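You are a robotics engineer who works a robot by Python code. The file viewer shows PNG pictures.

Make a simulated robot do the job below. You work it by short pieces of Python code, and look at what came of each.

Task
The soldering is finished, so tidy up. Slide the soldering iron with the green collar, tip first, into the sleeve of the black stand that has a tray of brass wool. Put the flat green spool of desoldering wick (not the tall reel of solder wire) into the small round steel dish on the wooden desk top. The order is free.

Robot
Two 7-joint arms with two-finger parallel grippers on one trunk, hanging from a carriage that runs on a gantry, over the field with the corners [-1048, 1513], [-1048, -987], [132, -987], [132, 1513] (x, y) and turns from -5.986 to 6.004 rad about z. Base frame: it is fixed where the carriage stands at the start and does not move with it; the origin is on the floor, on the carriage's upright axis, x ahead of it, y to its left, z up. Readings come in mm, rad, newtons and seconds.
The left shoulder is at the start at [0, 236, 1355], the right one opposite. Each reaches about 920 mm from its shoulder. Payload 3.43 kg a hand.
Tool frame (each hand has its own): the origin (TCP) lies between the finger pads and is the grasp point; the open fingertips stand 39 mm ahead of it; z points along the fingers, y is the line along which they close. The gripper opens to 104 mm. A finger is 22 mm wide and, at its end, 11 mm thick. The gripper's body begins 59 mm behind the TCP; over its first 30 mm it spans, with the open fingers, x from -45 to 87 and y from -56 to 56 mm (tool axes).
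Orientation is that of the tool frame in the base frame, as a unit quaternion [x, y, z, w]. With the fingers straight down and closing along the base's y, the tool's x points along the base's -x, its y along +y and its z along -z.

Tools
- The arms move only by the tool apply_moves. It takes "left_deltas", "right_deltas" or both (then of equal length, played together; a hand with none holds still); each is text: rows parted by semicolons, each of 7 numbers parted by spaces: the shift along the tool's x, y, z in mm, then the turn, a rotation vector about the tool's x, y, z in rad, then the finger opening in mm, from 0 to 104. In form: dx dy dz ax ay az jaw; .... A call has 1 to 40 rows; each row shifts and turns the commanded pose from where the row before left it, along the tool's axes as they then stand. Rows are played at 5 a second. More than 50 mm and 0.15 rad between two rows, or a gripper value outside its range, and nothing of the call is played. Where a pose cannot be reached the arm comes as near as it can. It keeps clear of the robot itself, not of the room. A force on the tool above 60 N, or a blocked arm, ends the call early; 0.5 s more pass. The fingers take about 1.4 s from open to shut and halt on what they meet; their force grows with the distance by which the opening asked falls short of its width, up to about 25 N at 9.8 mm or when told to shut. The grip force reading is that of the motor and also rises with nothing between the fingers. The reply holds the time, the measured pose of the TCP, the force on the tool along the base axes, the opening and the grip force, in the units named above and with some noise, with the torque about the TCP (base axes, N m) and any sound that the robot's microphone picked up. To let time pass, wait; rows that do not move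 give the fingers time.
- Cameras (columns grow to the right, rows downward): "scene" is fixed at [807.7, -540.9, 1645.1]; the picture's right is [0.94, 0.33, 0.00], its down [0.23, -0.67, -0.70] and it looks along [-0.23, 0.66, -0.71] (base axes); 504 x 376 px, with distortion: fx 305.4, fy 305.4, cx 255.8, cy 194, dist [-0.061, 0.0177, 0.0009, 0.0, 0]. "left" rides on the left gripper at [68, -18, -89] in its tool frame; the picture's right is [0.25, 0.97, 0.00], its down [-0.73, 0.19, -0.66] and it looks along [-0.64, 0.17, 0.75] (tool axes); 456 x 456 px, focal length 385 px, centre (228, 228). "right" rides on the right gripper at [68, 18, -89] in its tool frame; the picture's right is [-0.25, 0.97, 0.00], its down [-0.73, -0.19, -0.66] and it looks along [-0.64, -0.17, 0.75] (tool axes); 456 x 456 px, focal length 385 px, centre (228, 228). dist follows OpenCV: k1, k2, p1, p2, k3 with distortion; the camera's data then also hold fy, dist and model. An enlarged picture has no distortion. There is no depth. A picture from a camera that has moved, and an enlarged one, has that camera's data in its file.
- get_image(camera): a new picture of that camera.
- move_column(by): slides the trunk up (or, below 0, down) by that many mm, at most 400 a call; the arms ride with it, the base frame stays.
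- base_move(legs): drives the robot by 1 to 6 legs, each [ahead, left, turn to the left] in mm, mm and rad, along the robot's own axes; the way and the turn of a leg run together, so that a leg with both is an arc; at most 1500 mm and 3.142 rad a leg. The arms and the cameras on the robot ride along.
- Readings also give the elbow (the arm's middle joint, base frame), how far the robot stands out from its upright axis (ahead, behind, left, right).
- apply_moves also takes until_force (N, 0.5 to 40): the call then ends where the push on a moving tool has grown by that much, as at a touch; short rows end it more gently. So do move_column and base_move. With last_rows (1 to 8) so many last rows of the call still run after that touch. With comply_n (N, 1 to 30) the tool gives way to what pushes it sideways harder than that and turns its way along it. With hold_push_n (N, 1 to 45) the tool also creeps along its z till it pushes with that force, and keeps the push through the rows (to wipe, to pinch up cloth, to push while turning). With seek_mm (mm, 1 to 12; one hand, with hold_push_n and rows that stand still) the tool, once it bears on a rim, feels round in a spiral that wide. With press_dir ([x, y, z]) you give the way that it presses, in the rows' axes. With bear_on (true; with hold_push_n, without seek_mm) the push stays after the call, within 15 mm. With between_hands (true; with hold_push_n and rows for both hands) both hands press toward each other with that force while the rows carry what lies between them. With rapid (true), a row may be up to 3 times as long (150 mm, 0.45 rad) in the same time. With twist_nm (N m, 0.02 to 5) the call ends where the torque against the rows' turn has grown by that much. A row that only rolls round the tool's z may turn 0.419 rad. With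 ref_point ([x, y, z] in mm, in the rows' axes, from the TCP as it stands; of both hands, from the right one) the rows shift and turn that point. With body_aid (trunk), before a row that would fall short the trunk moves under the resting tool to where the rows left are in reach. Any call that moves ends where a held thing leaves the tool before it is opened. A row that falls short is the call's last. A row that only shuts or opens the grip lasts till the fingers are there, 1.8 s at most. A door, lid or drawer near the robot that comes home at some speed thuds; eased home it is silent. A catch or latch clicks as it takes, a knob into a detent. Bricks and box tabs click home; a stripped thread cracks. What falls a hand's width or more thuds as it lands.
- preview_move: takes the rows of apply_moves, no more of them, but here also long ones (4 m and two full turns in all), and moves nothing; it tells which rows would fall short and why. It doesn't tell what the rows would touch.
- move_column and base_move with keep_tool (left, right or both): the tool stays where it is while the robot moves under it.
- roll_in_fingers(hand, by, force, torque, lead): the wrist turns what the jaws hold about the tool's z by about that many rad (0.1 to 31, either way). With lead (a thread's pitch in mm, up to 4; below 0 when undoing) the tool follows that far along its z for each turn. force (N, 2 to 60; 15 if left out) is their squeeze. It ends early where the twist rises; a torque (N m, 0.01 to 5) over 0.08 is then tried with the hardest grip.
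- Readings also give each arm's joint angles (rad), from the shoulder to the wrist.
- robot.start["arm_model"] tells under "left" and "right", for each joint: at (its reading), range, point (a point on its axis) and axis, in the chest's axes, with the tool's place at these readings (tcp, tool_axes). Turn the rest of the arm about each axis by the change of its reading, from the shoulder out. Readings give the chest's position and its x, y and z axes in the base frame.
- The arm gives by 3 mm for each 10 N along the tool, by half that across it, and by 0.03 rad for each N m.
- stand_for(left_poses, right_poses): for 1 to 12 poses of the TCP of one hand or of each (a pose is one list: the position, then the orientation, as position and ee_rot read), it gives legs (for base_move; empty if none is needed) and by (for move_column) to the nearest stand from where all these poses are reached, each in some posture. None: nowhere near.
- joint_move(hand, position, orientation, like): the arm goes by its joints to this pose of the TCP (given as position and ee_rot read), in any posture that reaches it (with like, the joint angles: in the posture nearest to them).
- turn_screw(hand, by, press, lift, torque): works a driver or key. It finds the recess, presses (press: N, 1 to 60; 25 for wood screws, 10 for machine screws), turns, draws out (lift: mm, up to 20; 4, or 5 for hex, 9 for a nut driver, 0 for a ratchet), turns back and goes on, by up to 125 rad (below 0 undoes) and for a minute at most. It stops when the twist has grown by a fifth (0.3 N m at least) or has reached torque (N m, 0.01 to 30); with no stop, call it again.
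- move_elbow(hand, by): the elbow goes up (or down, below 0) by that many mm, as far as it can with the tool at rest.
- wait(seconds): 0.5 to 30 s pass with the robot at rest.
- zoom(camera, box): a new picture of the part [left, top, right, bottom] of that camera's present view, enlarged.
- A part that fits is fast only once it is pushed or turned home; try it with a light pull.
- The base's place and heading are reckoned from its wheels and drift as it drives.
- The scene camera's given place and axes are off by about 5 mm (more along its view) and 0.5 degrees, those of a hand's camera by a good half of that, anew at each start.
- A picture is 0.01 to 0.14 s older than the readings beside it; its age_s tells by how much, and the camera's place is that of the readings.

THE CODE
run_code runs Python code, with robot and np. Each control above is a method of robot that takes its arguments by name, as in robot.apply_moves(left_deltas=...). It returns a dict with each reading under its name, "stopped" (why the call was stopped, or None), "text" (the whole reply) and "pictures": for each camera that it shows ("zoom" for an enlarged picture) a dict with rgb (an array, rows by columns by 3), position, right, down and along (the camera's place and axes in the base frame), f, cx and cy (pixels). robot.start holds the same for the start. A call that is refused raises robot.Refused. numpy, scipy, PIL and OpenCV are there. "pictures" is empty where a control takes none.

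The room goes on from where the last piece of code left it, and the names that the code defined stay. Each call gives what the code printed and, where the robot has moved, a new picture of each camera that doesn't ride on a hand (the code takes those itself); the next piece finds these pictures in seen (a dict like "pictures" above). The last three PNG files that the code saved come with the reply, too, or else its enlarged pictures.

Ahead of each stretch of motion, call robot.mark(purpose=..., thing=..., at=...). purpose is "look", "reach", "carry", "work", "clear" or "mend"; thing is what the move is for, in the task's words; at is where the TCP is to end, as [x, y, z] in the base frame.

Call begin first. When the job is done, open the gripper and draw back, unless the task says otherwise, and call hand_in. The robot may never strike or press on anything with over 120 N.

Request:
begin()

```text
The code runs in /workdir/runs/start0.
t: 0.0
left_position: [446.5, 166.2, 1079.9]
left_ee_rot: [0.0, 1.0, 0.001, 0.0]
left_wrist_force: [-0.4, -0.5, 0.2]
left_ft_torque: [-0.04, 0.0, 0.01]
left_gripper_width: 103.9
left_grip_force: 0.0
left_joint angles: [-0.155, -0.351, 1.368, 1.044, 1.847, 2.861, 2.002]
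left_elbow: [98.8, 217.3, 1149.2]
right_position: [300.1, -135.1, 1085.5]
right_ee_rot: [-0.001, 1.0, 0.001, 0.0]
right_wrist_force: [0.7, 0.4, 0.4]
right_ft_torque: [0.02, 0.01, 0.01]
right_gripper_width: 104.1
right_grip_force: 0.1
right_joint angles: [-0.321, -1.091, 1.585, 1.566, 1.847, 2.861, 2.168]
right_elbow: [-31.6, -245.6, 1157.1]
trunk travel left (down, up): [-369.0, 271.0]
robot x, y, heading: [1.1, 1.5, -0.001]
stands out: [507.0, 220.0, 317.0, 353.0]
chest position: [0.1, 0.2, 1355.3]
chest axes: [[1.0, 0.0, 0.0], [0.0, 1.0, 0.0], [0.0, 0.0, 1.0]]
at 0 s; pictures: scene
```

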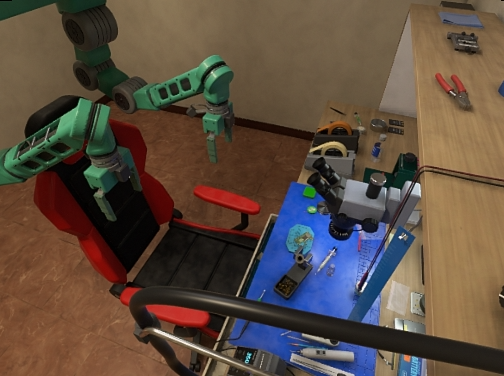

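```python
from PIL import Image
import cv2
print(robot.start.keys())
print({k:v for k,v in robot.start['pictures']['scene'].items() if k!='rgb'})
print(robot.start['arm_model'])
def save(p,name):
    Image.fromarray(np.asarray(p['rgb']).astype(np.uint8)).save(name)
Z={}
for n,b in [('a',[220,170,420,376]),('b',[290,90,440,240]),('c',[220,270,330,376])]:
    r=robot.zoom(camera='scene',box=b); Z[n]=r['pictures']['zoom']; save(Z[n],n+'.png'); print({k:v for k,v in Z[n].items() if k!='rgb'}, Z[n]['rgb'].shape)
```

```text
dict_keys(['stopped', 'text', 't', 'left_position', 'left_ee_rot', 'left_wrist_force', 'left_ft_torque', 'left_gripper_width', 'left_grip_force', 'left_joint angles', 'left_elbow', 'right_position', 'right_ee_rot', 'right_wrist_force', 'right_ft_torque', 'right_gripper_width', 'right_grip_force', 'right_joint angles', 'right_elbow', 'trunk travel left (down, up)', 'robot x, y, heading', 'stands out', 'chest position', 'chest axes', 'pictures', 'arm_model'])
{'position': array([ 807.7, -540.9, 1645.1]), 'right': array([0.945 , 0.3271, 0.    ]), 'down': array([ 0.2336, -0.6749, -0.7   ]), 'along': array([-0.229 ,  0.6615, -0.7142]), 'f': 305.4, 'cx': 255.8, 'cy': 194.0, 'fy': 305.4, 'dist': array([-0.061 ,  0.0177,  0.0009,  0.    ,  0.    ]), 'model': 'radial', 'age_s': 0.016}
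{'left': {'at': [-0.15464, -0.35081, 1.36781, 1.04318, 1.84691, 2.8599, 2.00137], 'range': [[-1.8675, 1.8675], [-1.15192, 2.16421], [-0.45379, 1.65806], [0.03491, 2.56563], [-2.86234, 2.86234], [-2.86234, 2.86234], [-3.00197, 3.00197]], 'point': [[0.0, 235.9, 102.8], [0.0, 235.9, 0.0], [-54.9, 244.5, -151.8], [100.5, 220.2, -205.0], [223.0, 201.2, -181.4], [446.3, 166.3, -61.1], [446.3, 166.3, -131.1]], 'axis': [[0.0, 0.0, 1.0], [-0.154, -0.9881, 0.0], [-0.154, -0.9881, 0.0], [-0.154, -0.9881, 0.0], [-0.8721, 0.1359, -0.47], [-0.7868, 0.3616, 0.5002], [0.0001, 0.0, 1.0]], 'slides': [False, False, False, False, False, False, False], 'tcp': [446.3, 166.3, -275.5], 'tool_axes': [[-1.0, 0.0003, 0.0001], [0.0003, 1.0, 0.0], [-0.0001, 0.0, -1.0]]}, 'right': {'at': [-0.32114, -1.09083, 1.58511, 1.56626, 1.84726, 2.86007, 2.1684], 'range': [[-1.8675, 1.8675], [-1.15192, 2.16421], [-0.45379, 1.65806], [0.03491, 2.56563], [-2.86234, 2.86234], [-2.86234, 2.86234], [-3.00197, 3.00197]], 'point': [[0.0, -235.9, 102.8], [0.0, -235.9, 0.0], [-136.1, -281.2, -74.6], [-32.0, -246.5, -199.2], [85.7, -207.4, -175.6], [300.1, -136.1, -55.2], [300.1, -136.1, -125.2]], 'axis': [[0.0, 0.0, -1.0], [0.3156, -0.9489, 0.0], [0.3156, -0.9489, 0.0], [0.3156, -0.9489, 0.0], [0.8374, 0.2785, 0.4702], [0.716, 0.4872, -0.5], [0.0, 0.0003, -1.0]], 'slides': [False, False, False, False, False, False, False], 'tcp': [300.1, -136.0, -269.7], 'tool_axes': [[-1.0, 0.0002, 0.0], [0.0002, 1.0, 0.0003], [0.0, 0.0003, -1.0]]}}
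{'position': array([ 807.7, -540.9, 1645.1]), 'right': array([0.945 , 0.3271, 0.    ]), 'down': array([ 0.2336, -0.6749, -0.7   ]), 'along': array([-0.229 ,  0.6615, -0.7142]), 'f': 541.2, 'cx': 133.9, 'cy': 43.3, 'age_s': 0.016} (376, 504, 3)
{'position': array([ 807.7, -540.9, 1645.1]), 'right': array([0.945 , 0.3271, 0.    ]), 'down': array([ 0.2336, -0.6749, -0.7   ]), 'along': array([-0.229 ,  0.6615, -0.7142]), 'f': 747.1, 'cx': -21.6, 'cy': 261.6, 'age_s': 0.016} (376, 504, 3)
{'position': array([ 807.7, -540.9, 1645.1]), 'right': array([0.945 , 0.3271, 0.    ]), 'down': array([ 0.2336, -0.6749, -0.7   ]), 'along': array([-0.229 ,  0.6615, -0.7142]), 'f': 1048.2, 'cx': 184.4, 'cy': -261.9, 'age_s': 0.016} (376, 504, 3)
at 0 s; pictures: a.png, b.png, c.png
```

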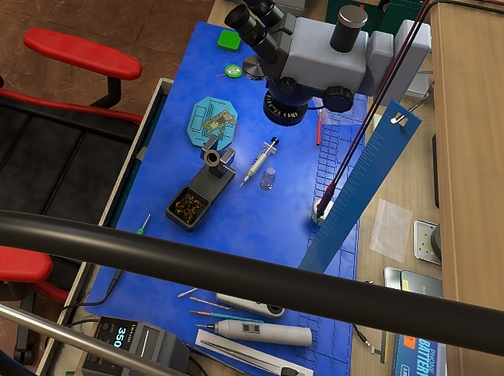

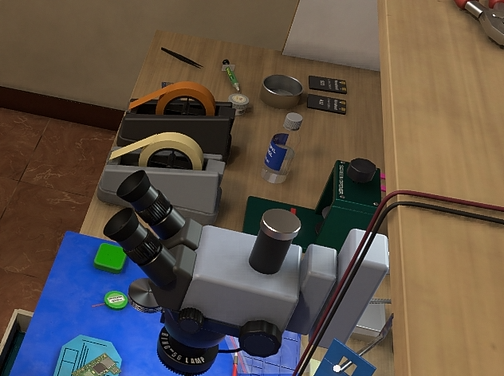

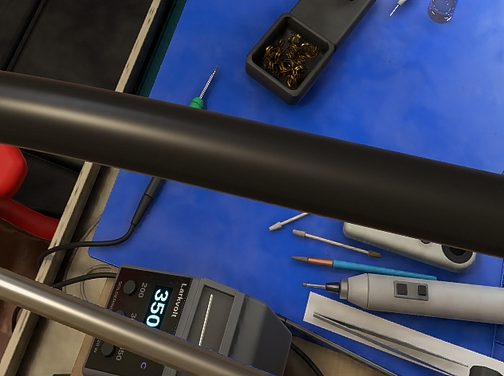

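```python
for n,b in [('a',[265,240,325,305]),('b',[295,180,345,225]),('c',[350,100,410,160])]:
    r=robot.zoom(camera='scene',box=b); Z[n+'2']=r['pictures']['zoom']; save(Z[n+'2'],n+'.png')
```

```text
at 0 s; pictures: a.png, b.png, c.png
```

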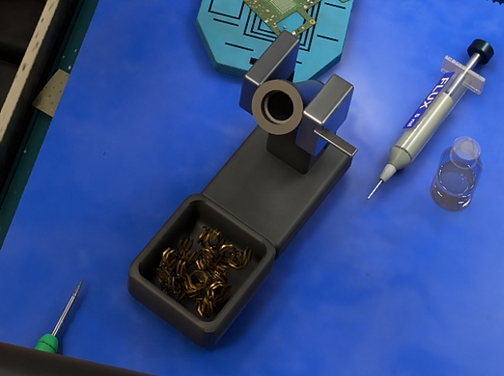

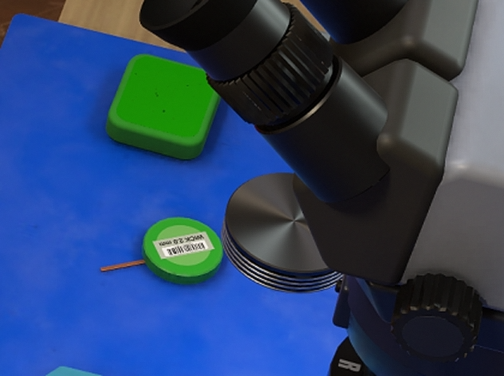

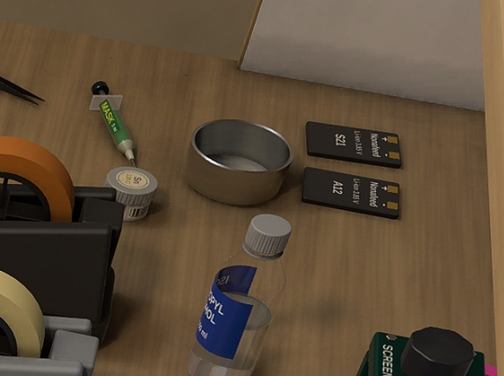

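```python
L0=robot.get_image(camera='left')['pictures']['left']; R0=robot.get_image(camera='right')['pictures']['right']
save(L0,'l.png'); save(R0,'r.png')
S0=robot.start['pictures']['scene']
Image.fromarray(S0['rgb']).resize((1512,1128),Image.LANCZOS).save('s.png')
print({k:v for k,v in L0.items() if k!='rgb'})
```

```text
{'position': array([ 378.7,  148.9, 1169.3]), 'right': array([-2.526e-01,  9.676e-01,  8.000e-04]), 'down': array([0.7305, 0.1903, 0.656 ]), 'along': array([ 0.6346,  0.1663, -0.7548]), 'f': 384.6, 'cx': 228.0, 'cy': 228.0, 'age_s': 0.034}
at 0 s; pictures: l.png, r.png, s.png
```

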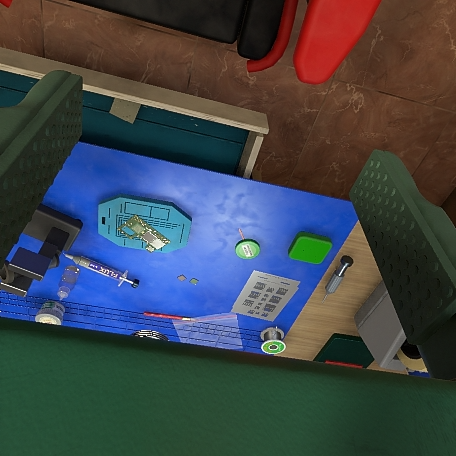

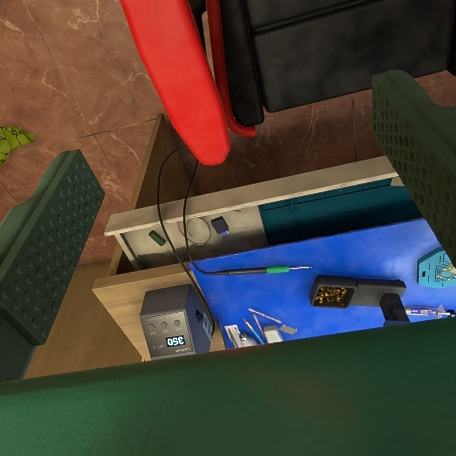

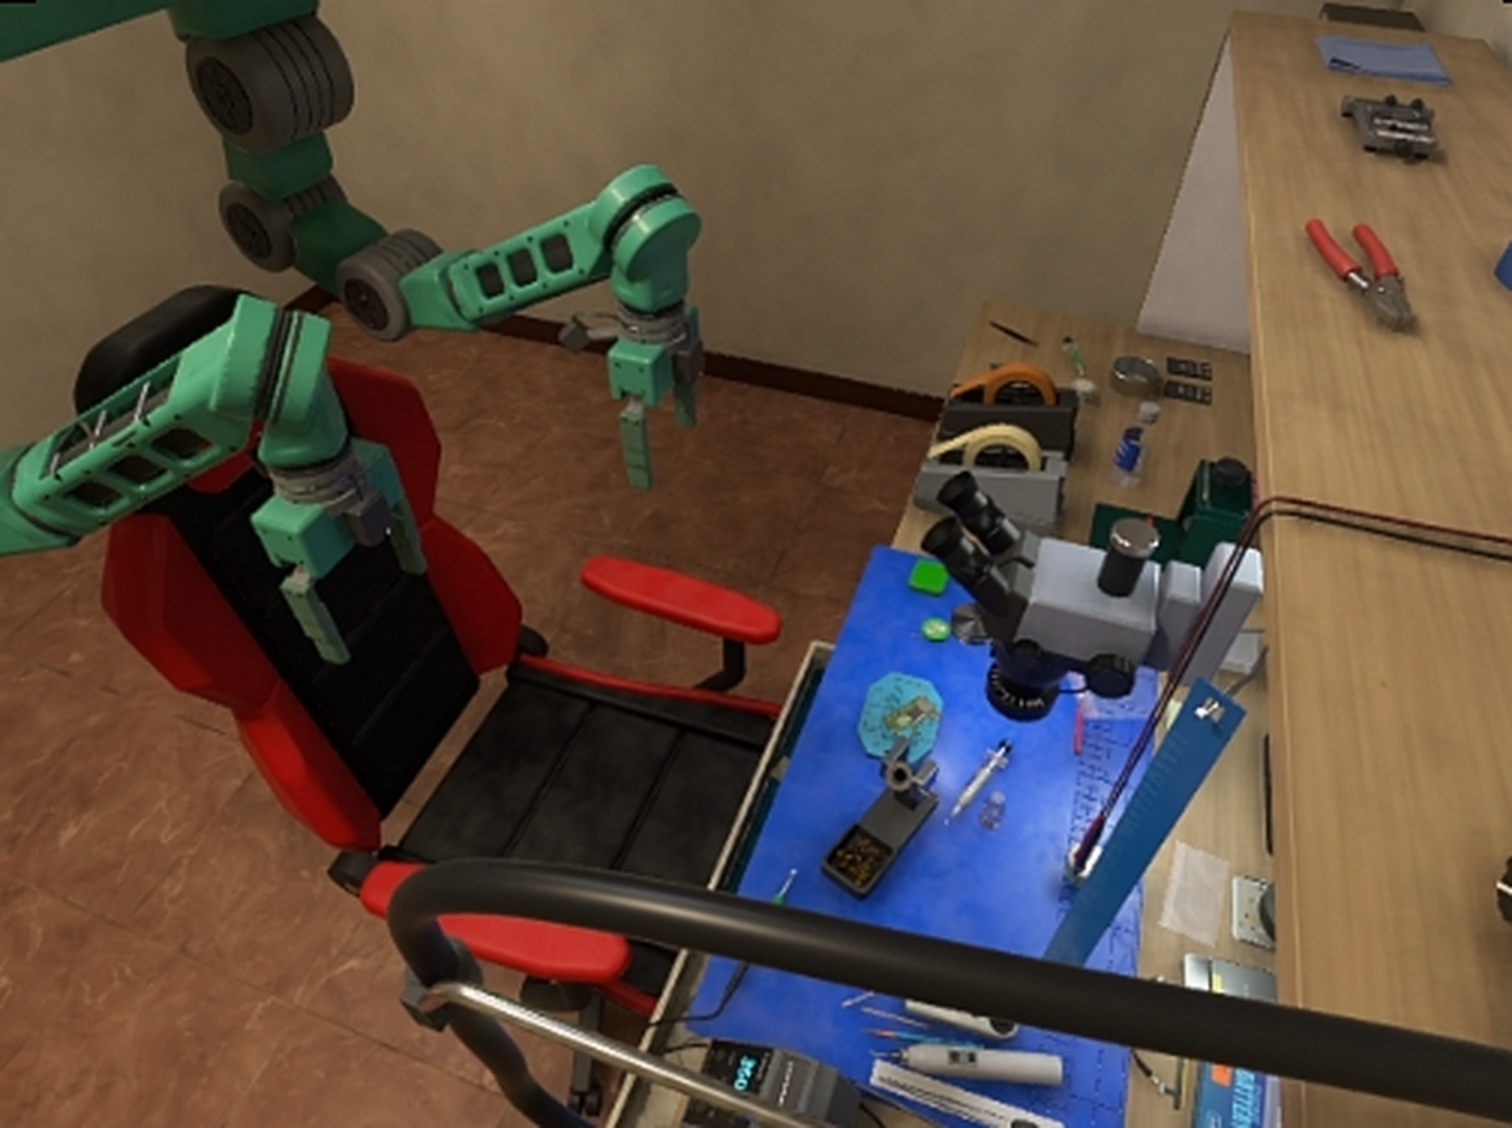

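```python
def zm(cam,box,name):
    p=robot.zoom(camera=cam,box=box)['pictures']['zoom']; Z[name]=p; save(p,name+'.png'); return p
zm('right',[190,210,330,330],'r_iron')
zm('right',[300,240,420,340],'r_stand')
zm('left',[0,190,130,320],'l_stand')
print(Z['r_iron']['rgb'].shape)
```

```text
(456, 456, 3)
at 0 s; pictures: r_iron.png, r_stand.png, l_stand.png
```

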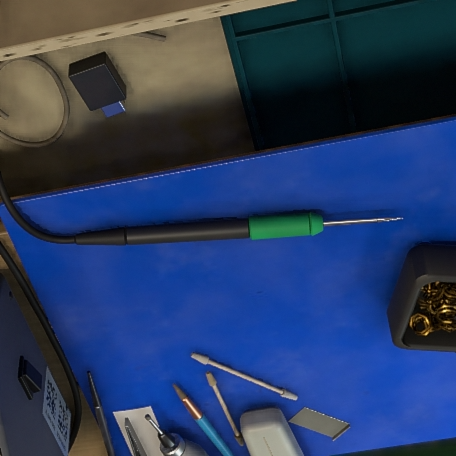

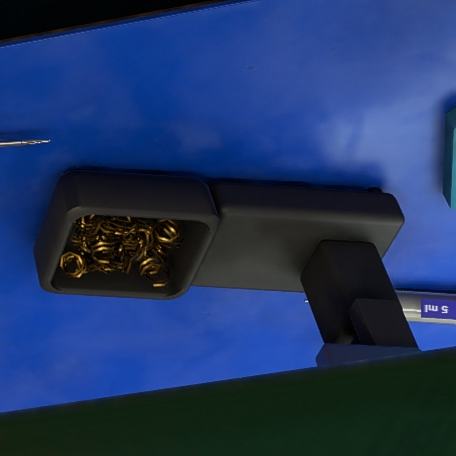

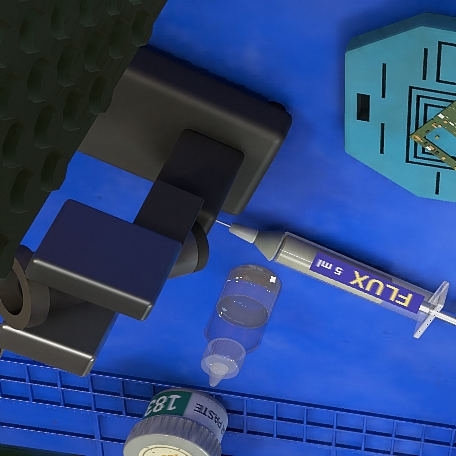

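```python
zm('left',[210,212,286,288],'l_spool')
zm('scene',[285,242,321,272],'s_sleeve')
zm('left',[0,230,76,306],'l_sleeve')
```

```text
at 0 s; pictures: l_spool.png, s_sleeve.png, l_sleeve.png
```

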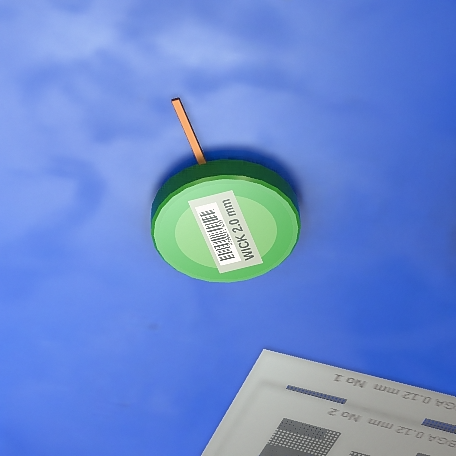

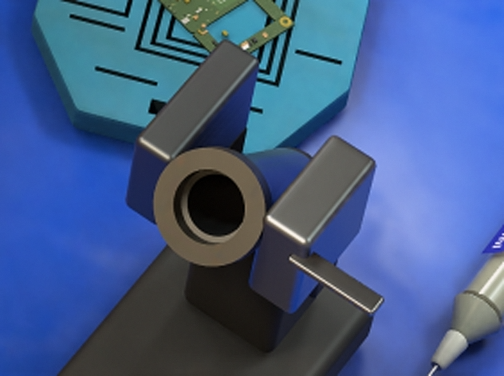

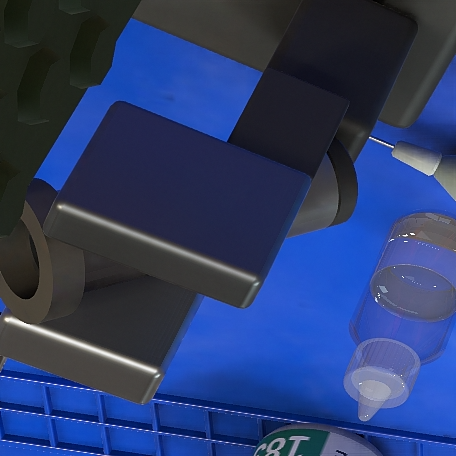

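```python
np.set_printoptions(precision=3,suppress=True)
def ray(p,u,v):
    if 'dist' in p:
        K=np.array([[p['f'],0,p['cx']],[0,p['fy'],p['cy']],[0,0,1]])
        x,y=cv2.undistortPoints(np.array([[[u,v]]],float),K,np.array(p['dist']))[0,0]
    else: x,y=(u-p['cx'])/p['f'],(v-p['cy'])/p['f']
    d=x*np.array(p['right'])+y*np.array(p['down'])+np.array(p['along'])
    return np.array(p['position'],float),d/np.linalg.norm(d)
def proj(p,X):
    X=np.asarray(X,float); d=X-p['position']; z=d@p['along']
    x=d@p['right']/z; y=d@p['down']/z
    if 'dist' in p:
        k1,k2,p1,p2,k3=p['dist']; r2=x*x+y*y; s=1+k1*r2+k2*r2*r2
        x,y=x*s+2*p1*x*y+p2*(r2+2*x*x), y*s+p1*(r2+2*y*y)+2*p2*x*y
    return np.stack([p['f']*x+p['cx'],p['f']*y+p['cy']],-1)
def tri(*obs):
    A=np.zeros((3,3));b=np.zeros(3);rs=[]
    for p,u,v in obs:
        if isinstance(p,str):p=Z[p]
        o,d=ray(p,u,v);M=np.eye(3)-np.outer(d,d);A+=M;b+=M@o;rs.append((o,M))
    X=np.linalg.solve(A,b)
    return X,[round(float(np.linalg.norm(M@(X-o))),1) for o,M in rs]
def onz(p,u,v,z):
    if isinstance(p,str):p=Z[p]
    o,d=ray(p,u,v);return o+d*(z-o[2])/d[2]
print('spool',tri(('l_spool',226,228),('b2',184,245)))
print('tail',tri(('l_spool',176,99),('b2',101,269)))
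print('tip',tri(('r_iron',403,218),('a2',81,281)))
print('collar front',tri(('r_iron',323,223),('a2',52,337)))
print('cable',tri(('r_iron',76,239),('c',133,222)))
print('needle',tri(('r_stand',305,301),('a2',368,198)))
print('needle base',tri(('l_stand',230,228),('a2',382,180)))
print('bottle tip',tri(('l_stand',213,385),('a2',469,141)))
print('cheekL top front outer',tri(('l_sleeve',58,207),('s_sleeve',138,140)))
print('cheekL top back outer',tri(('l_sleeve',258,282),('s_sleeve',225,40)))
print('cheekR top back in',tri(('l_sleeve',160,372),('s_sleeve',335,137)))
print('cheekR top back out',tri(('l_sleeve',147,402),('s_sleeve',373,162)))
print('cheekR top front in',tri(('l_sleeve',5,318),('s_sleeve',268,218)))
print('sleeve centre',tri(('l_sleeve',15,255),('s_sleeve',209,207)))
print('base back corner', tri(('l_stand',288,118),('r_stand',398,212)))
```

```text
spool (array([757.649, 277.082, 757.142]), [2.4, 2.4])
tail (array([724.085, 254.763, 751.836]), [2.6, 2.6])
tip (array([ 688.469, -101.69 ,  761.848]), [2.6, 2.6])
collar front (array([ 683.415, -138.209,  761.554]), [1.5, 1.5])
cable (array([ 665.296, -255.647,  761.091]), [0.8, 0.8])
needle (array([825.905,  -1.094, 761.463]), [2.0, 2.0])
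needle base (array([832.86 ,  14.819, 759.731]), [3.4, 3.4])
bottle tip (array([872.155,  22.871, 811.239]), [4.0, 4.0])
cheekL top front outer (array([749.392, -13.329, 863.614]), [2.7, 2.7])
cheekL top back outer (array([762.483,  22.382, 863.359]), [2.6, 2.6])
cheekR top back in (array([794.253,   2.303, 864.83 ]), [2.6, 2.6])
cheekR top back out (array([804.625,  -1.253, 864.77 ]), [3.0, 3.0])
cheekR top front in (array([783.958, -25.863, 865.345]), [2.5, 2.5])
sleeve centre (array([769.788, -24.399, 860.663]), [2.5, 2.5])
base back corner (array([766.986,  39.277, 763.15 ]), [2.8, 2.8])
at 0 s; pictures: none, as the robot has not moved
```

```python
zm('scene',[100,270,240,376],'s_hose')
zm('left',[110,290,186,366],'l_ring')
zm('scene',[295,150,425,250],'s_micro')
print('armrest L front',tri((L0,310,80),(S0,258,209)))
print('armrest R front',tri((R0,212,162),(S0,208,321)))
print('mat corner',tri((L0,350,202),(S0,291.5,182)))
for t in [300,400,500,600,700,800]:
    o,d=ray(S0,183,372); X=o+d*t; print(t,X,proj(R0,X))
print('dish rim',onz('c2',241,148,780), onz('c2',189,148,780), onz('c2',294,148,780))
for y in (-50,0,50,100):
    o,d=ray(S0,55,105); print('headrest',o+d*(y-o[1])/d[1])
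```

```text
armrest L front (array([529.97 , 299.889, 651.567]), [3.7, 3.7])
armrest R front (array([ 531.773, -220.98 ,  653.975]), [0.7, 0.7])
mat corner (array([641.752, 390.102, 759.068]), [4.7, 4.7])
300 [ 726.922 -495.416 1359.782] [-161.843 1130.004]
400 [ 699.997 -480.255 1264.676] [-81.118 854.187]
500 [ 673.071 -465.094 1169.57 ] [-25.067 662.674]
600 [ 646.145 -449.932 1074.465] [ 16.123 521.937]
700 [ 619.219 -434.771  979.359] [ 47.671 414.146]
800 [ 592.293 -419.61   884.253] [ 72.607 328.945]
dish rim [966.314 959.233 780.   ] [924.713 944.834 780.   ] [1008.716  973.91   780.   ]
headrest [  90.81  -50.   1260.4 ]
headrest [  17.792    0.    1221.216]
headrest [ -55.226   50.    1182.033]
headrest [-128.244  100.    1142.85 ]
at 0 s; pictures: s_hose.png, l_ring.png, s_micro.png
```

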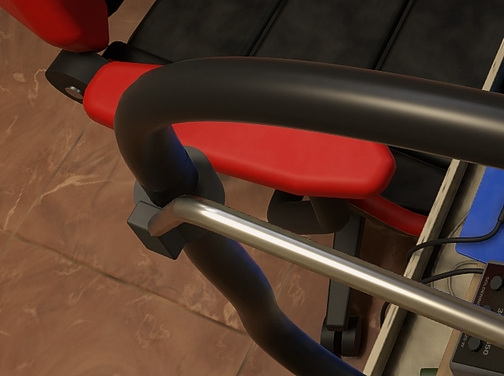

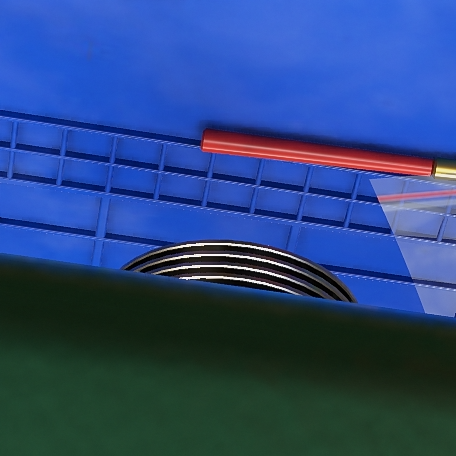

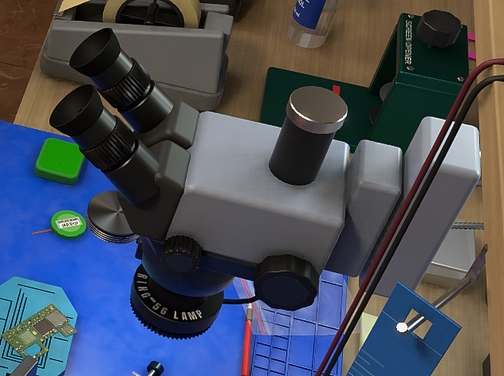

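```python
print('display',tri((R0,176,341),('c',150,308)))
zm('right',[125,270,225,370],'r_station')
zm('scene',[170,45,260,170],'s_lhand')
zm('right',[140,120,260,300],'r_cable')
# finned disc
o,d=ray(Z['b2'],290,222); ol,dl=ray(Z['l_ring'],240,242); n=np.cross(dl,[0,0,1]); t=(ol-o)@n/(d@n); print('disc',o+d*t)
print(proj(Z['s_lhand'],L0['position']),proj(Z['s_lhand'],robot.start['left_position']))
print(Z['s_sleeve']['f'],Z['l_sleeve']['f'],Z['r_iron']['f'])
```

```text
display (array([ 711.793, -329.238,  841.538]), [3.7, 3.7])
disc [802.057 158.858 910.295]
[193.656 213.17 ] [270.651 290.683]
3786.7 2307.7 1252.8
at 0 s; pictures: r_station.png, s_lhand.png, r_cable.png
```

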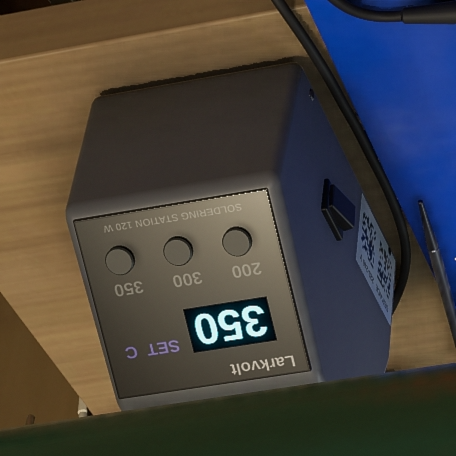

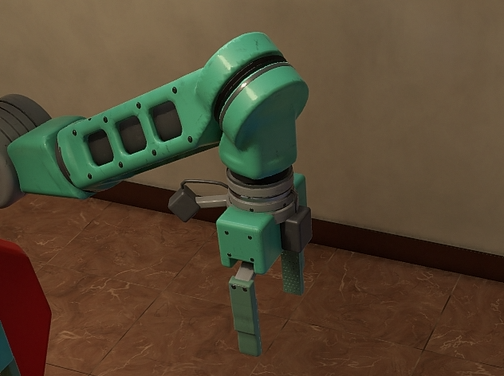

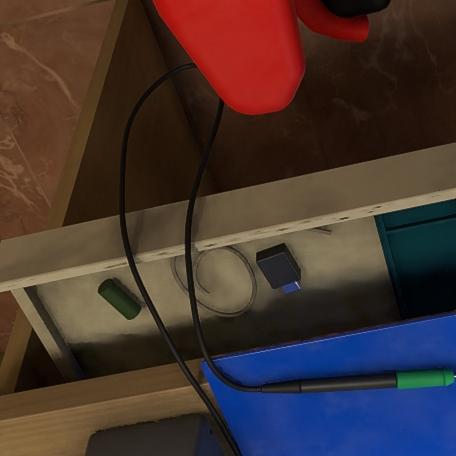

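```python
def crop(p,box,s,name,grid=20,pts=None):
    if isinstance(p,str):p=Z[p]
    im=np.asarray(p['rgb']).astype(np.float32)/255
    im=(im**0.65*255).astype(np.uint8)
    l,t,r,b=box
    c=cv2.resize(im[t:b,l:r],None,fx=s,fy=s,interpolation=cv2.INTER_CUBIC)
    for x in range((l//grid+1)*grid,r,grid):
        X=int((x-l+.5)*s); cv2.line(c,(X,0),(X,8),(255,255,0),1); cv2.putText(c,str(x),(X-12,20),0,0.38,(255,255,0),1)
    for y in range((t//grid+1)*grid,b,grid):
        Y=int((y-t+.5)*s); cv2.line(c,(0,Y),(8,Y),(255,255,0),1); cv2.putText(c,str(y),(10,Y+4),0,0.38,(255,255,0),1)
    if pts is not None:
        for u,v in pts: cv2.circle(c,(int((u-l+.5)*s),int((v-t+.5)*s)),1,(255,0,0),-1)
    Image.fromarray(c).save(name)
crop('s_sleeve',[110,20,400,360],3,'a.png')
crop('l_sleeve',[0,60,400,420],2.5,'b.png')
# base edges for yaw
for a,b in [((205,190),(392,200)),((190,286),(303,291)),((72,208),(205,209)),((50,293),(178,299))]:
    A=onz('r_stand',*a,770);B=onz('r_stand',*b,770);print(A,B,np.degrees(np.arctan2(*(B-A)[[1,0]])))
for a,b in [((138,140),(225,40)),((307,245),(373,162)),((268,218),(335,137))]:
    A=onz('s_sleeve',*a,864);B=onz('s_sleeve',*b,864);print(A,B,np.degrees(np.arctan2(*(B-A)[[1,0]])))
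for a,b in [((58,207),(258,282)),((5,318),(160,372))]:
    A=onz('l_sleeve',*a,864);B=onz('l_sleeve',*b,864);print(A,B,np.degrees(np.arctan2(*(B-A)[[1,0]])))
```

```text
[727.506 -41.7   770.   ] [753.74   33.672 770.   ] 70.80908864611743
[791.271 -51.014 770.   ] [807.689  -2.471 770.   ] 71.31343411657178
[724.957 -96.301 770.   ] [739.778 -42.238 770.   ] 74.66909834962078
[ 780.554 -111.719  770.   ] [799.458 -56.698 770.   ] 71.03833714634874
[747.802 -16.183 864.   ] [761.066  19.27  864.   ] 69.48863708837861
[792.833 -31.589 864.   ] [802.943  -3.707 864.   ] 70.06976594889305
[782.452 -27.346 864.   ] [792.783   0.293 864.   ] 69.50460708942332
[751.984 -11.862 864.   ] [764.713  23.95  864.   ] 70.43287020903071
[788.675 -25.558 864.   ] [798.51    3.098 864.   ] 71.05695294505249
at 0 s; pictures: a.png, b.png
```

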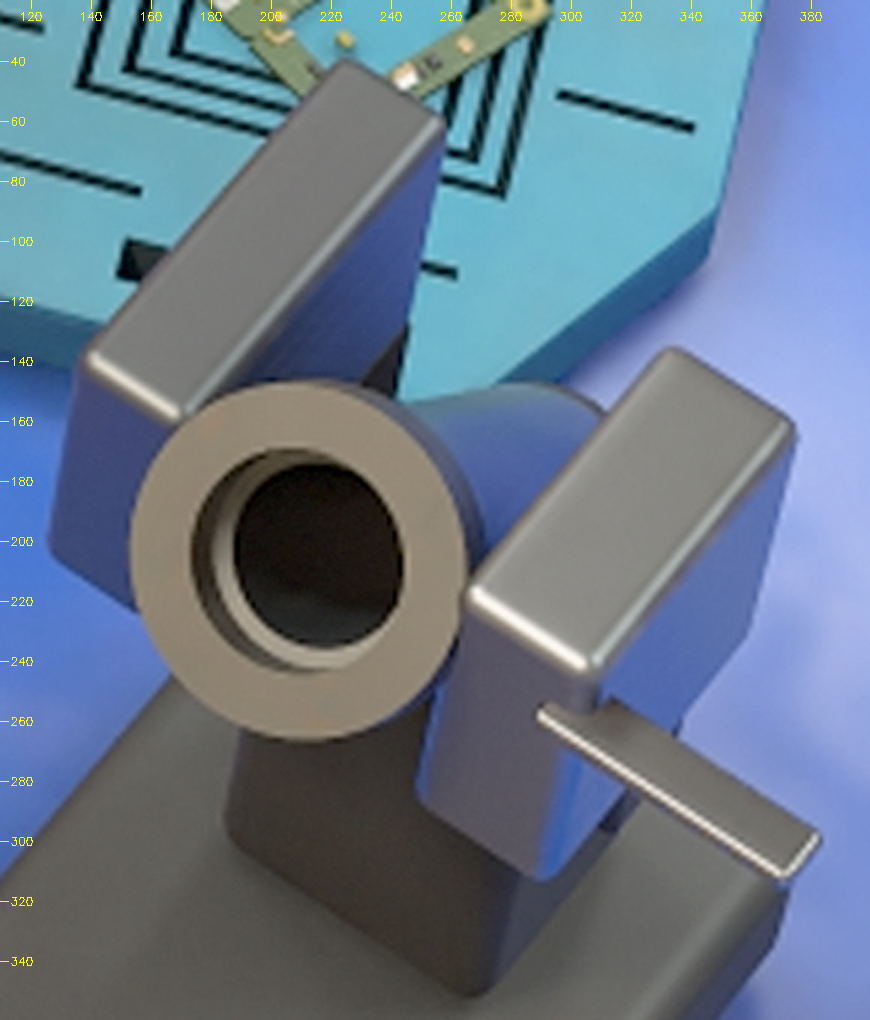

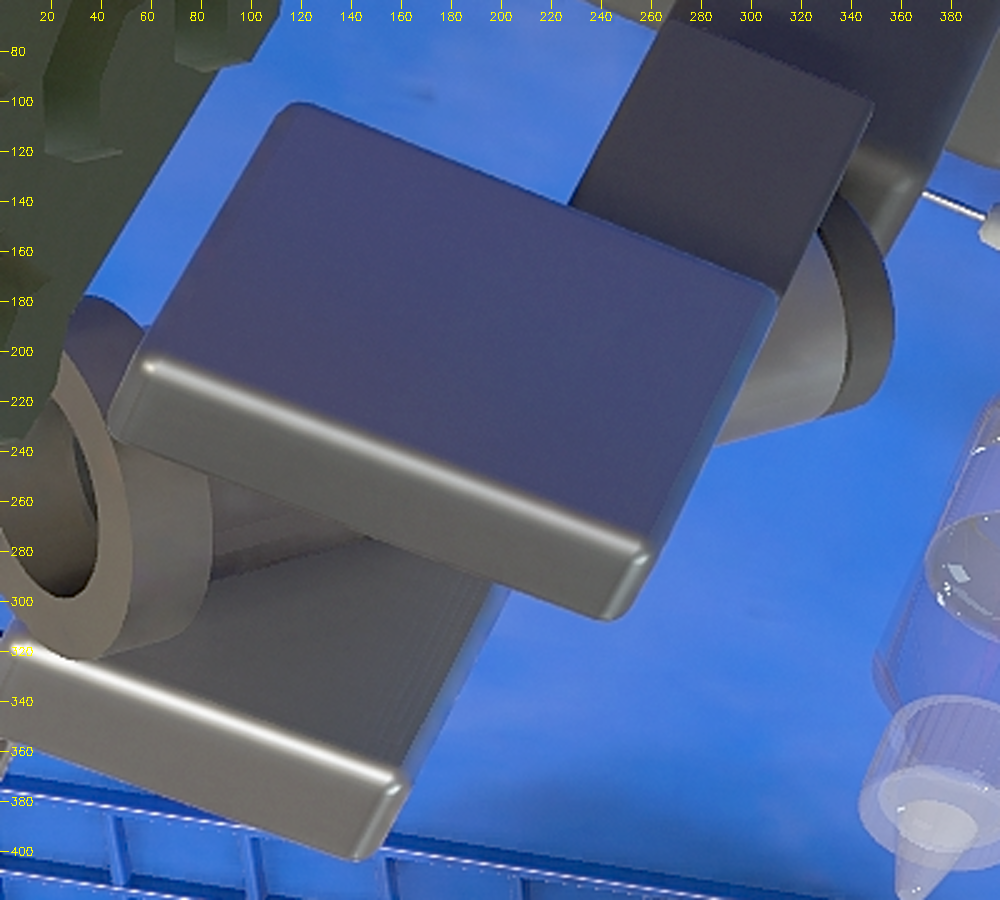

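```python
from scipy.optimize import least_squares
from scipy.spatial.transform import Rotation as Rot, Slerp
def axis(psi,e): return np.array([np.cos(psi)*np.cos(e),np.sin(psi)*np.cos(e),-np.sin(e)])
def circ_res(p,pts,C,a,R):
    if isinstance(p,str):p=Z[p]
    u=np.cross(a,[0,0,1]) if abs(a[2])<.99 else np.cross(a,[1,0,0]); u/=np.linalg.norm(u); v=np.cross(a,u)
    th=np.linspace(0,2*np.pi,721)
    q=proj(p,C+R*(np.outer(np.cos(th),u)+np.outer(np.sin(th),v)))
    out=[]
    for x in np.array(pts,float):
        i=np.argmin(np.linalg.norm(q[:-1]-x,axis=1)); t=q[i+1]-q[i]; t/=np.linalg.norm(t)
        out.append(t[0]*(x-q[i])[1]-t[1]*(x-q[i])[0])
    return np.array(out)
so=[(209,147),(153,203),(211,267),(266,208),(170,163),(250,165),(168,246),(250,250)]
si=[(209,169),(173,205),(210,244),(244,207)]
lo=[(25,200),(45,240),(53,280),(48,308),(33,323),(15,317),(0,298)]
li=[(20,220),(35,250),(39,275),(35,293),(25,298),(10,289),(0,271)]
lb=[(335,138),(350,160),(357,190),(354,210),(347,220)]
def f(x):
    C=x[:3];Cl=x[:3]+x[3:6];a=axis(np.radians(70.3),x[6])
    return np.r_[circ_res('s_sleeve',so,C,a,x[7]),circ_res('s_sleeve',si,C,a,x[8]),circ_res('l_sleeve',lo,Cl,a,x[7]),circ_res('l_sleeve',li,Cl,a,x[8]),circ_res('l_sleeve',lb,Cl+a*x[9],a,x[10]),circ_res('s_sleeve',[(285,147),(300,150),(311,157)],C+a*x[9],a,x[10]),x[3:6]/6]
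s=least_squares(f,[770,-24,861,0,0,0,.6,14,9,70,10],x_scale=[1,1,1,1,1,1,.01,1,1,1,1]); print(s.x,np.degrees(s.x[6]),np.abs(s.fun).max())
n=np.array([np.sin(np.radians(70.3)),-np.cos(np.radians(70.3)),0]); Cl=s.x[:3]+s.x[3:6]
P=[]
for uv in [(85,291),(333,224)]:
    o,d=ray(Z['l_sleeve'],*uv); P.append(o+d*((Cl-o)@n)/(d@n))
d=P[1]-P[0]; print('slope',np.degrees(np.arcsin(d[2]/np.linalg.norm(d))))
for nme,uv in [('tip',(403,218)),('collar f',(323,223)),('collar b',(249,228.5)),('handle end',(126,236)),('relief end',(76,239))]:
    print(nme,onz('r_iron',*uv,759))
print(robot.preview_move(right_deltas='-100 0 50 0 0 0 104'))
```

```text
[768.011 -23.974 856.106  -5.95    5.509  12.849   0.778  14.05    8.781
  70.833   8.954] 44.57935838282382 15.175078444581363
slope -45.592104717952914
tip [693.545 -99.29  759.   ]
collar f [ 687.279 -137.089  759.   ]
collar b [ 682.052 -172.425  759.   ]
handle end [ 672.122 -231.521  759.   ]
relief end [ 668.019 -255.727  759.   ]
{'stopped': None, 'text': 'every row is in reach', 'every row is in reach': '', 'pictures': {}}
at 0 s; pictures: scene
```

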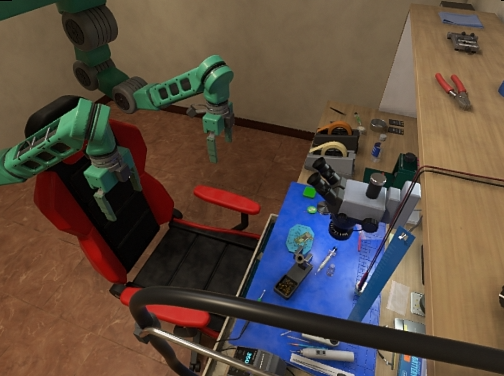

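```python
print(s.fun)
def f1(x):
    o,d=ray(Z['s_sleeve'],x[0],x[1]); C=o+d*940; a=axis(x[2],x[3])
    return np.r_[circ_res('s_sleeve',so,C,a,x[4]),circ_res('s_sleeve',si,C,a,x[5]),(x[2]-np.radians(70.3))/.01]
s1=least_squares(f1,[209,207,1.22,.7,14,9],x_scale=[1,1,.01,.01,1,1],diff_step=1e-4);print(s1.x,np.degrees(s1.x[2:4]),s1.fun)
def f2(x):
    o,d=ray(Z['l_sleeve'],x[0],x[1]); C=o+d*528; a=axis(x[2],x[3])
    return np.r_[circ_res('l_sleeve',lo,C,a,x[4]),circ_res('l_sleeve',li,C,a,x[5]),circ_res('l_sleeve',lb,C+a*x[6],a,x[7]),(x[2]-np.radians(70.3))/.01]
s2=least_squares(f2,[12,255,1.22,.75,15,9,75,10],x_scale=[1,1,.01,.01,1,1,1,1],diff_step=1e-4);print(s2.x,np.degrees(s2.x[2:4]),s2.fun)
print(tri(('l_sleeve',*s2.x[:2]),('s_sleeve',*s1.x[:2])))
```

```text
[ -1.507  -0.12   -0.181  -1.397   0.227  -3.518  -0.566   0.193  -1.621
  -0.804   0.545  -0.569   1.003   0.343  -0.81    1.223   3.289   1.178
   0.322   1.391   0.429  -0.455  -0.197   1.684  -0.11   -0.64   -7.853
  11.813  11.429  -3.061 -15.175  -0.704   2.915   4.861  -0.992   0.918
   2.141]
[209.202 206.576   1.226   0.885  14.05    8.794] [70.24  50.708] [-0.014  0.498 -0.546  0.306  0.46  -0.821  0.238 -0.086 -0.237 -0.556
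 -0.005  0.799 -0.104]
[  17.24   256.488    1.205    0.758   13.675    8.571  700.723 1160.604] [69.07  43.405] [ 0.322 -0.012 -1.984 -0.767  1.286  0.46  -0.65   0.955  0.542 -0.735
 -0.815  1.262 -0.592 -1.827 -3.943  6.36   6.936 -0.32  -9.33  -2.148]
(array([769.913, -24.101, 860.673]), [2.7, 2.7])
at 0 s; pictures: none, as the robot has not moved
```

```python
for uv in [(218,258),(262,270),(279,252)]:
    print([onz('s_lhand',*uv,z)-robot.start['left_position'] for z in (1139,1150,1160)])
C0=np.array([769.9,-24.1,860.7])
o,d=ray(Z['s_sleeve'],209.2,206.6); Cs=o+d*940
o,d=ray(Z['s_sleeve'],284,188); E=o+d*((Cs-o)@n)/(d@n); dd=E-Cs; print(dd,np.linalg.norm(dd),np.degrees(np.arcsin(dd[2]/np.linalg.norm(dd))))
def Rdown(psi):  # tool -x points to heading psi
    x=-np.array([np.cos(psi),np.sin(psi),0]); z=np.array([0,0,-1.]); return np.c_[x,np.cross(z,x),z]
def Rins(psi,e,roll):
    a=axis(psi,e); up=np.array([np.cos(psi)*np.sin(e),np.sin(psi)*np.sin(e),np.cos(e)]); lf=np.array([-np.sin(psi),np.cos(psi),0])
    h=np.cos(roll)*up+np.sin(roll)*lf; x=-a; z=-h; return np.c_[x,np.cross(z,x),z]
def pose(p,R): return [*map(float,p),*map(float,Rot.from_matrix(R).as_quat())]
rad=np.radians
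a0=axis(rad(70.3),rad(45)); Ri=Rins(rad(70.3),rad(45),rad(50))
rp=[pose([675,-205,792],Rdown(rad(81))),pose([675,-205,900],Rdown(rad(81)))]
for s_ in (125,35): rp.append(pose(C0-a0*s_-Ri[:,2]*34,Ri))
lp=[pose([758,277,792],Rdown(0)),pose([730,330,920],Rdown(0))]
print(rp)
print(robot.stand_for(left_poses=lp,right_poses=rp)['text'])
print(robot.stand_for(right_poses=rp)['text'])
print(robot.stand_for(left_poses=[pose([965,958,797],Rdown(rad(-30))),pose([965,958,920],Rdown(rad(-30)))])['text'])
zm('scene',[185,85,245,170],'s_lhand2');zm('scene',[70,130,150,225],'s_rhand2')
```

```text
[array([-33.763, -40.724,  59.1  ]), array([-25.178, -55.208,  70.1  ]), array([-17.374, -68.375,  80.1  ])]
[array([ 16.01 , -45.382,  59.1  ]), array([ 23.513, -59.764,  70.1  ]), array([ 30.334, -72.839,  80.1  ])]
[array([ 19.282, -11.148,  59.1  ]), array([ 26.713, -26.274,  70.1  ]), array([ 33.469, -40.026,  80.1  ])]
[ 14.53   40.582 -44.185] 61.727826576747674 -45.70909832986669
[[675.0, -205.0, 792.0, -0.6494480483301837, 0.760405965600031, 0.0, 0.0], [675.0, -205.0, 900.0, -0.6494480483301837, 0.760405965600031, 0.0, 0.0], [720.7929818813054, -83.98603972269464, 964.542009889168, 0.6142979212109807, -0.5915215996325829, 0.5189252053393695, 0.058795343586641874], [742.2455927636169, -24.071221135535946, 900.9023995823786, 0.6142979212109807, -0.5915215996325829, 0.5189252053393695, 0.058795343586641874]]
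legs: [[128.6, 75.0, 0.0]]
by: -300.0
legs: [[128.6, 75.0, 0.0]]
by: -300.0
legs: [[128.6, 900.0, 0.0], [0.0, 0.0, -1.571]]
by: -300.0
at 0 s; pictures: scene, s_lhand2.png, s_rhand2.png
```

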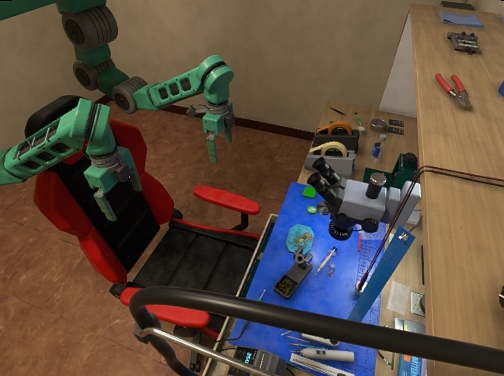

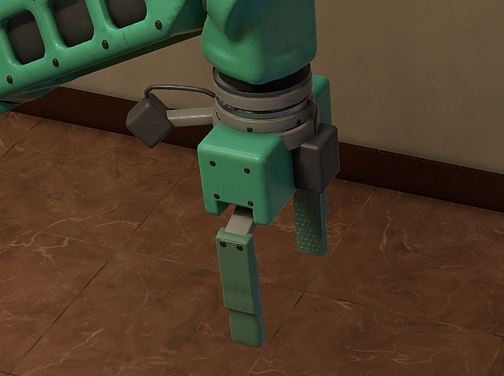

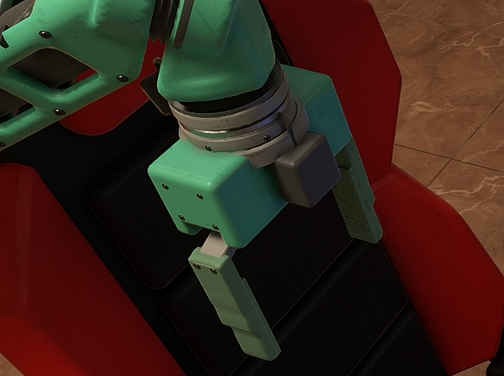

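```python
AM=robot.start['arm_model']
def fk(side,q):
    m=AM[side]; R=np.eye(3); t=np.zeros(3); pts=[]
    for i in range(7):
        p=np.array(m['point'][i]); ax=np.array(m['axis'][i]); ax=ax/np.linalg.norm(ax)
        pts.append(R@p+t)
        Ri_=Rot.from_rotvec(ax*(q[i]-m['at'][i])).as_matrix()
        t=R@(p-Ri_@p)+t; R=R@Ri_
    return R@np.array(m['tcp'])+t, R@np.array(m['tool_axes']).T, np.array(pts)
def ik(side,p,R,chest,yaw,q0):
    Rc=Rot.from_euler('z',yaw).as_matrix(); pc=Rc.T@(np.array(p)-chest); Rt=Rc.T@R
    lo_,hi_=np.array(AM[side]['range']).T; q0=np.clip(q0,lo_+1e-3,hi_-1e-3)
    def f(q):
        P,RR,_=fk(side,q); return np.r_[P-pc,300*Rot.from_matrix(RR@Rt.T).as_rotvec(),1.0*(q-q0)]
    s=least_squares(f,q0,bounds=(lo_,hi_),max_nfev=60)
    return s.x,np.linalg.norm(s.fun[:6]),fk(side,s.x)[2]@Rc.T+chest
def PR(x): return np.array(x[:3]),Rot.from_quat(x[3:]).as_matrix()
def track(side,poses,chest,yaw,q,n=6):
    for (p0,R0_),(p1,R1_) in zip(poses[:-1],poses[1:]):
        sl=Slerp([0,1],Rot.from_matrix([R0_,R1_])); worst=0
        for t in np.linspace(0,1,n+1)[1:]:
            q,e,pts=ik(side,p0+(p1-p0)*t,sl(t).as_matrix(),chest,yaw,q); worst=max(worst,e)
        print(side,p1.round(),'err',round(worst,1),'q',q.round(2),'elbow',pts[3].round(),'wrist',pts[5].round())
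    return q
ch=np.array([129,75,1255.])
qr=track('right',[(np.array([429,-60,985.]),Rdown(0)),PR(rp[1]),PR(rp[0]),PR(rp[1]),PR(rp[2]),PR(rp[3])],ch,0,np.array(AM['right']['at']))
ql=track('left',[(np.array([575,241,980.]),Rdown(0)),PR(lp[1]),PR(lp[0])],ch,0,np.array(AM['left']['at']))
```

```text
right [ 675. -205.  900.] err 0.0 q [0.08 0.04 1.18 0.55 2.35 2.22 0.86] elbow [ 300. -175. 1074.] wrist [ 675. -205. 1115.]
right [ 675. -205.  792.] err 0.0 q [0.08 0.08 0.94 0.55 2.52 1.92 1.03] elbow [ 299. -175. 1042.] wrist [ 675. -205. 1007.]
right [ 675. -205.  900.] err 0.0 q [0.08 0.04 1.19 0.55 2.35 2.22 0.86] elbow [ 300. -175. 1075.] wrist [ 675. -205. 1114.]
right [721. -84. 965.] err 0.0 q [-0.45 -0.08  1.08  0.73  1.56  1.72  1.44] elbow [ 258.  -99. 1038.] wrist [ 599.   63. 1062.]
right [742. -24. 901.] err 0.0 q [-0.52  0.21  0.82  0.51  1.53  1.69  1.66] elbow [ 295.  -65. 1046.] wrist [620. 123. 998.]
left [730. 330. 920.] err 0.0 q [0.03 0.43 0.68 0.74 2.28 2.34 2.24] elbow [ 357.  318. 1069.] wrist [ 730.  330. 1134.]
left [758. 277. 792.] err 0.0 q [-0.05  0.69  0.26  0.55  2.57  1.82  2.62] elbow [ 385.  297. 1067.] wrist [ 758.  277. 1006.]
at 0 s; pictures: none, as the robot has not moved
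```

```python
ST=dict(robot.start)
def upd(r):
    for k,v in r.items():
        if k!='pictures': ST[k]=v
    return r
def cur(side): return np.array(ST[side+'_position'],float),Rot.from_quat(ST[side+'_ee_rot']).as_matrix()
def rows_from(poses,jaws):
    out=[]
    for (p0,R0_),(p1,R1_),j in zip(poses[:-1],poses[1:],jaws):
        d=R0_.T@(p1-p0); w=Rot.from_matrix(R0_.T@R1_).as_rotvec()
        assert np.linalg.norm(d)<=50 and np.linalg.norm(w)<=.15,(d,w)
        out.append(' '.join(f'{x:.3f}' for x in d)+' '+' '.join(f'{x:.5f}' for x in w)+f' {j:.1f}')
    return '; '.join(out)
def ease(n,acc=.25):
    t=(np.arange(n)+.5)/n; v=np.minimum(1,np.minimum(t,1-t)/acc); return np.r_[0,np.cumsum(v)/v.sum()]
def line(P0,P1,n):
    sl=Slerp([0,1],Rot.from_matrix([P0[1],P1[1]]))
    return [(P0[0]+(np.array(P1[0])-P0[0])*s,sl(min(s,1)).as_matrix()) for s in ease(n)]
def brief(r):
    print('stopped:',r['stopped'])
    for k in r:
        if k not in('text','pictures','stopped','chest axes','stands out'): print(' ',k,r[k])
robot.mark(purpose='reach',thing='soldering iron with the green collar',at=[677,-200,792])
r=upd(robot.base_move(legs=[[127,75,0]])); print(r['stopped'],r['robot x, y, heading'])
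if not r['stopped']:
    N=14
    pr=line(cur('right'),(np.array([677,-198,1040.]),Rdown(rad(80.7))),N)
    pl=line(cur('left'),(np.array([735,310,1030.]),Rdown(0)),N)
    rr=rows_from(pr,np.linspace(99,30,N)); rl=rows_from(pl,np.linspace(100,54,N))
    pv=robot.preview_move(left_deltas=rl,right_deltas=rr)['text']; print(pv)
    if 'every row is in reach' in pv:
        r=upd(robot.apply_moves(left_deltas=rl,right_deltas=rr)); brief(r)
        if not r['stopped'] and min(r['left_elbow'][0],r['right_elbow'][0])>200:
            r=upd(robot.move_column(by=-100)); brief(r)
L1=robot.get_image(camera='left')['pictures']['left']; R1=robot.get_image(camera='right')['pictures']['right']
save(L1,'l.png'); save(R1,'r.png')
```

```text
None [126.9, 73.9, -0.001]
every row is in reach
stopped: None
  t 4.9
  left_position [736.0, 309.2, 1029.7]
  left_ee_rot [0.001, 1.0, 0.001, -0.001]
  left_wrist_force [-0.6, 1.1, 1.1]
  left_ft_torque [-0.03, -0.02, -0.03]
  left_gripper_width 53.4
  left_grip_force 0.0
  left_joint angles [0.0, 0.442, 0.789, 0.586, 2.307, 2.29, 2.307]
  left_elbow [362.9, 310.1, 1191.0]
  right_position [677.1, -198.7, 1039.2]
  right_ee_rot [-0.646, 0.763, -0.003, -0.001]
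  right_wrist_force [-0.5, 0.2, -0.1]
  right_ft_torque [0.0, 0.02, -0.01]
  right_gripper_width 29.9
  right_grip_force 0.1
  right_joint angles [0.066, 0.08, 1.213, 0.56, 2.262, 2.351, 0.792]
  right_elbow [306.5, -173.3, 1181.7]
  left joints allow a turn about the tool's z of [5.411, -0.698]
  right joints allow a turn about the tool's z of [2.618, -3.84]
  trunk travel left (down, up) [-369.0, 271.0]
  robot x, y, heading [127.3, 74.2, -0.001]
  chest position [128.0, 75.2, 1353.9]
stopped: None
  t 6.7
  left_position [735.7, 310.3, 930.3]
  left_ee_rot [0.001, 1.0, 0.001, 0.0]
  left_wrist_force [0.3, -0.4, 0.9]
  left_ft_torque [-0.01, 0.0, -0.03]
  left_gripper_width 53.4
  left_grip_force 0.0
  left_joint angles [0.0, 0.442, 0.771, 0.606, 2.306, 2.293, 2.306]
  left_elbow [361.0, 308.9, 1089.5]
  right_position [677.3, -199.4, 940.1]
  right_ee_rot [-0.646, 0.763, -0.002, -0.001]
  right_wrist_force [0.8, -0.8, 0.1]
  right_ft_torque [0.02, -0.04, 0.01]
  right_gripper_width 29.9
  right_grip_force 0.1
  right_joint angles [0.066, 0.079, 1.216, 0.552, 2.267, 2.342, 0.798]
  right_elbow [306.6, -175.3, 1089.1]
  trunk travel left (down, up) [-269.0, 371.0]
  robot x, y, heading [127.4, 74.2, -0.001]
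  chest position [127.9, 74.9, 1256.4]
at 7 s; pictures: scene, l.png, r.png
```

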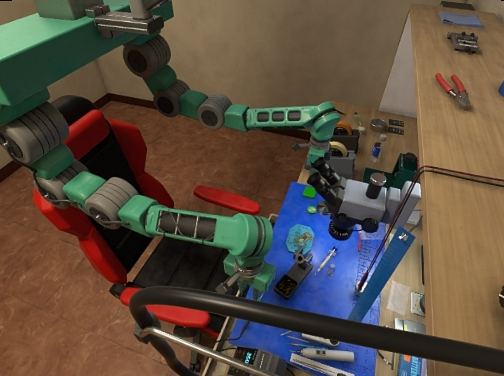

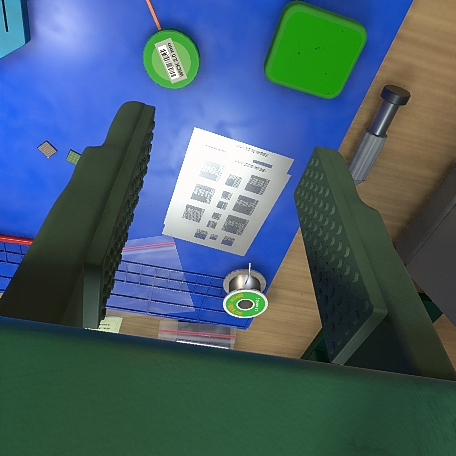

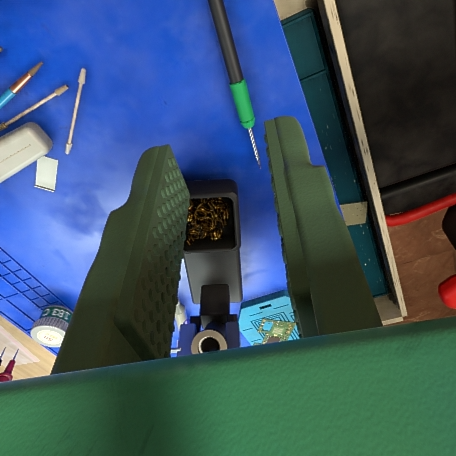

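```python
PR1=cur('right'); PL1=cur('left')
zm('right',[195,70,299,174],'r1_iron')
zm('right',[170,290,246,366],'r1_mouth')
zm('right',[130,95,320,285],'r1_fing')
```

```text
at 7 s; pictures: r1_iron.png, r1_mouth.png, r1_fing.png
```

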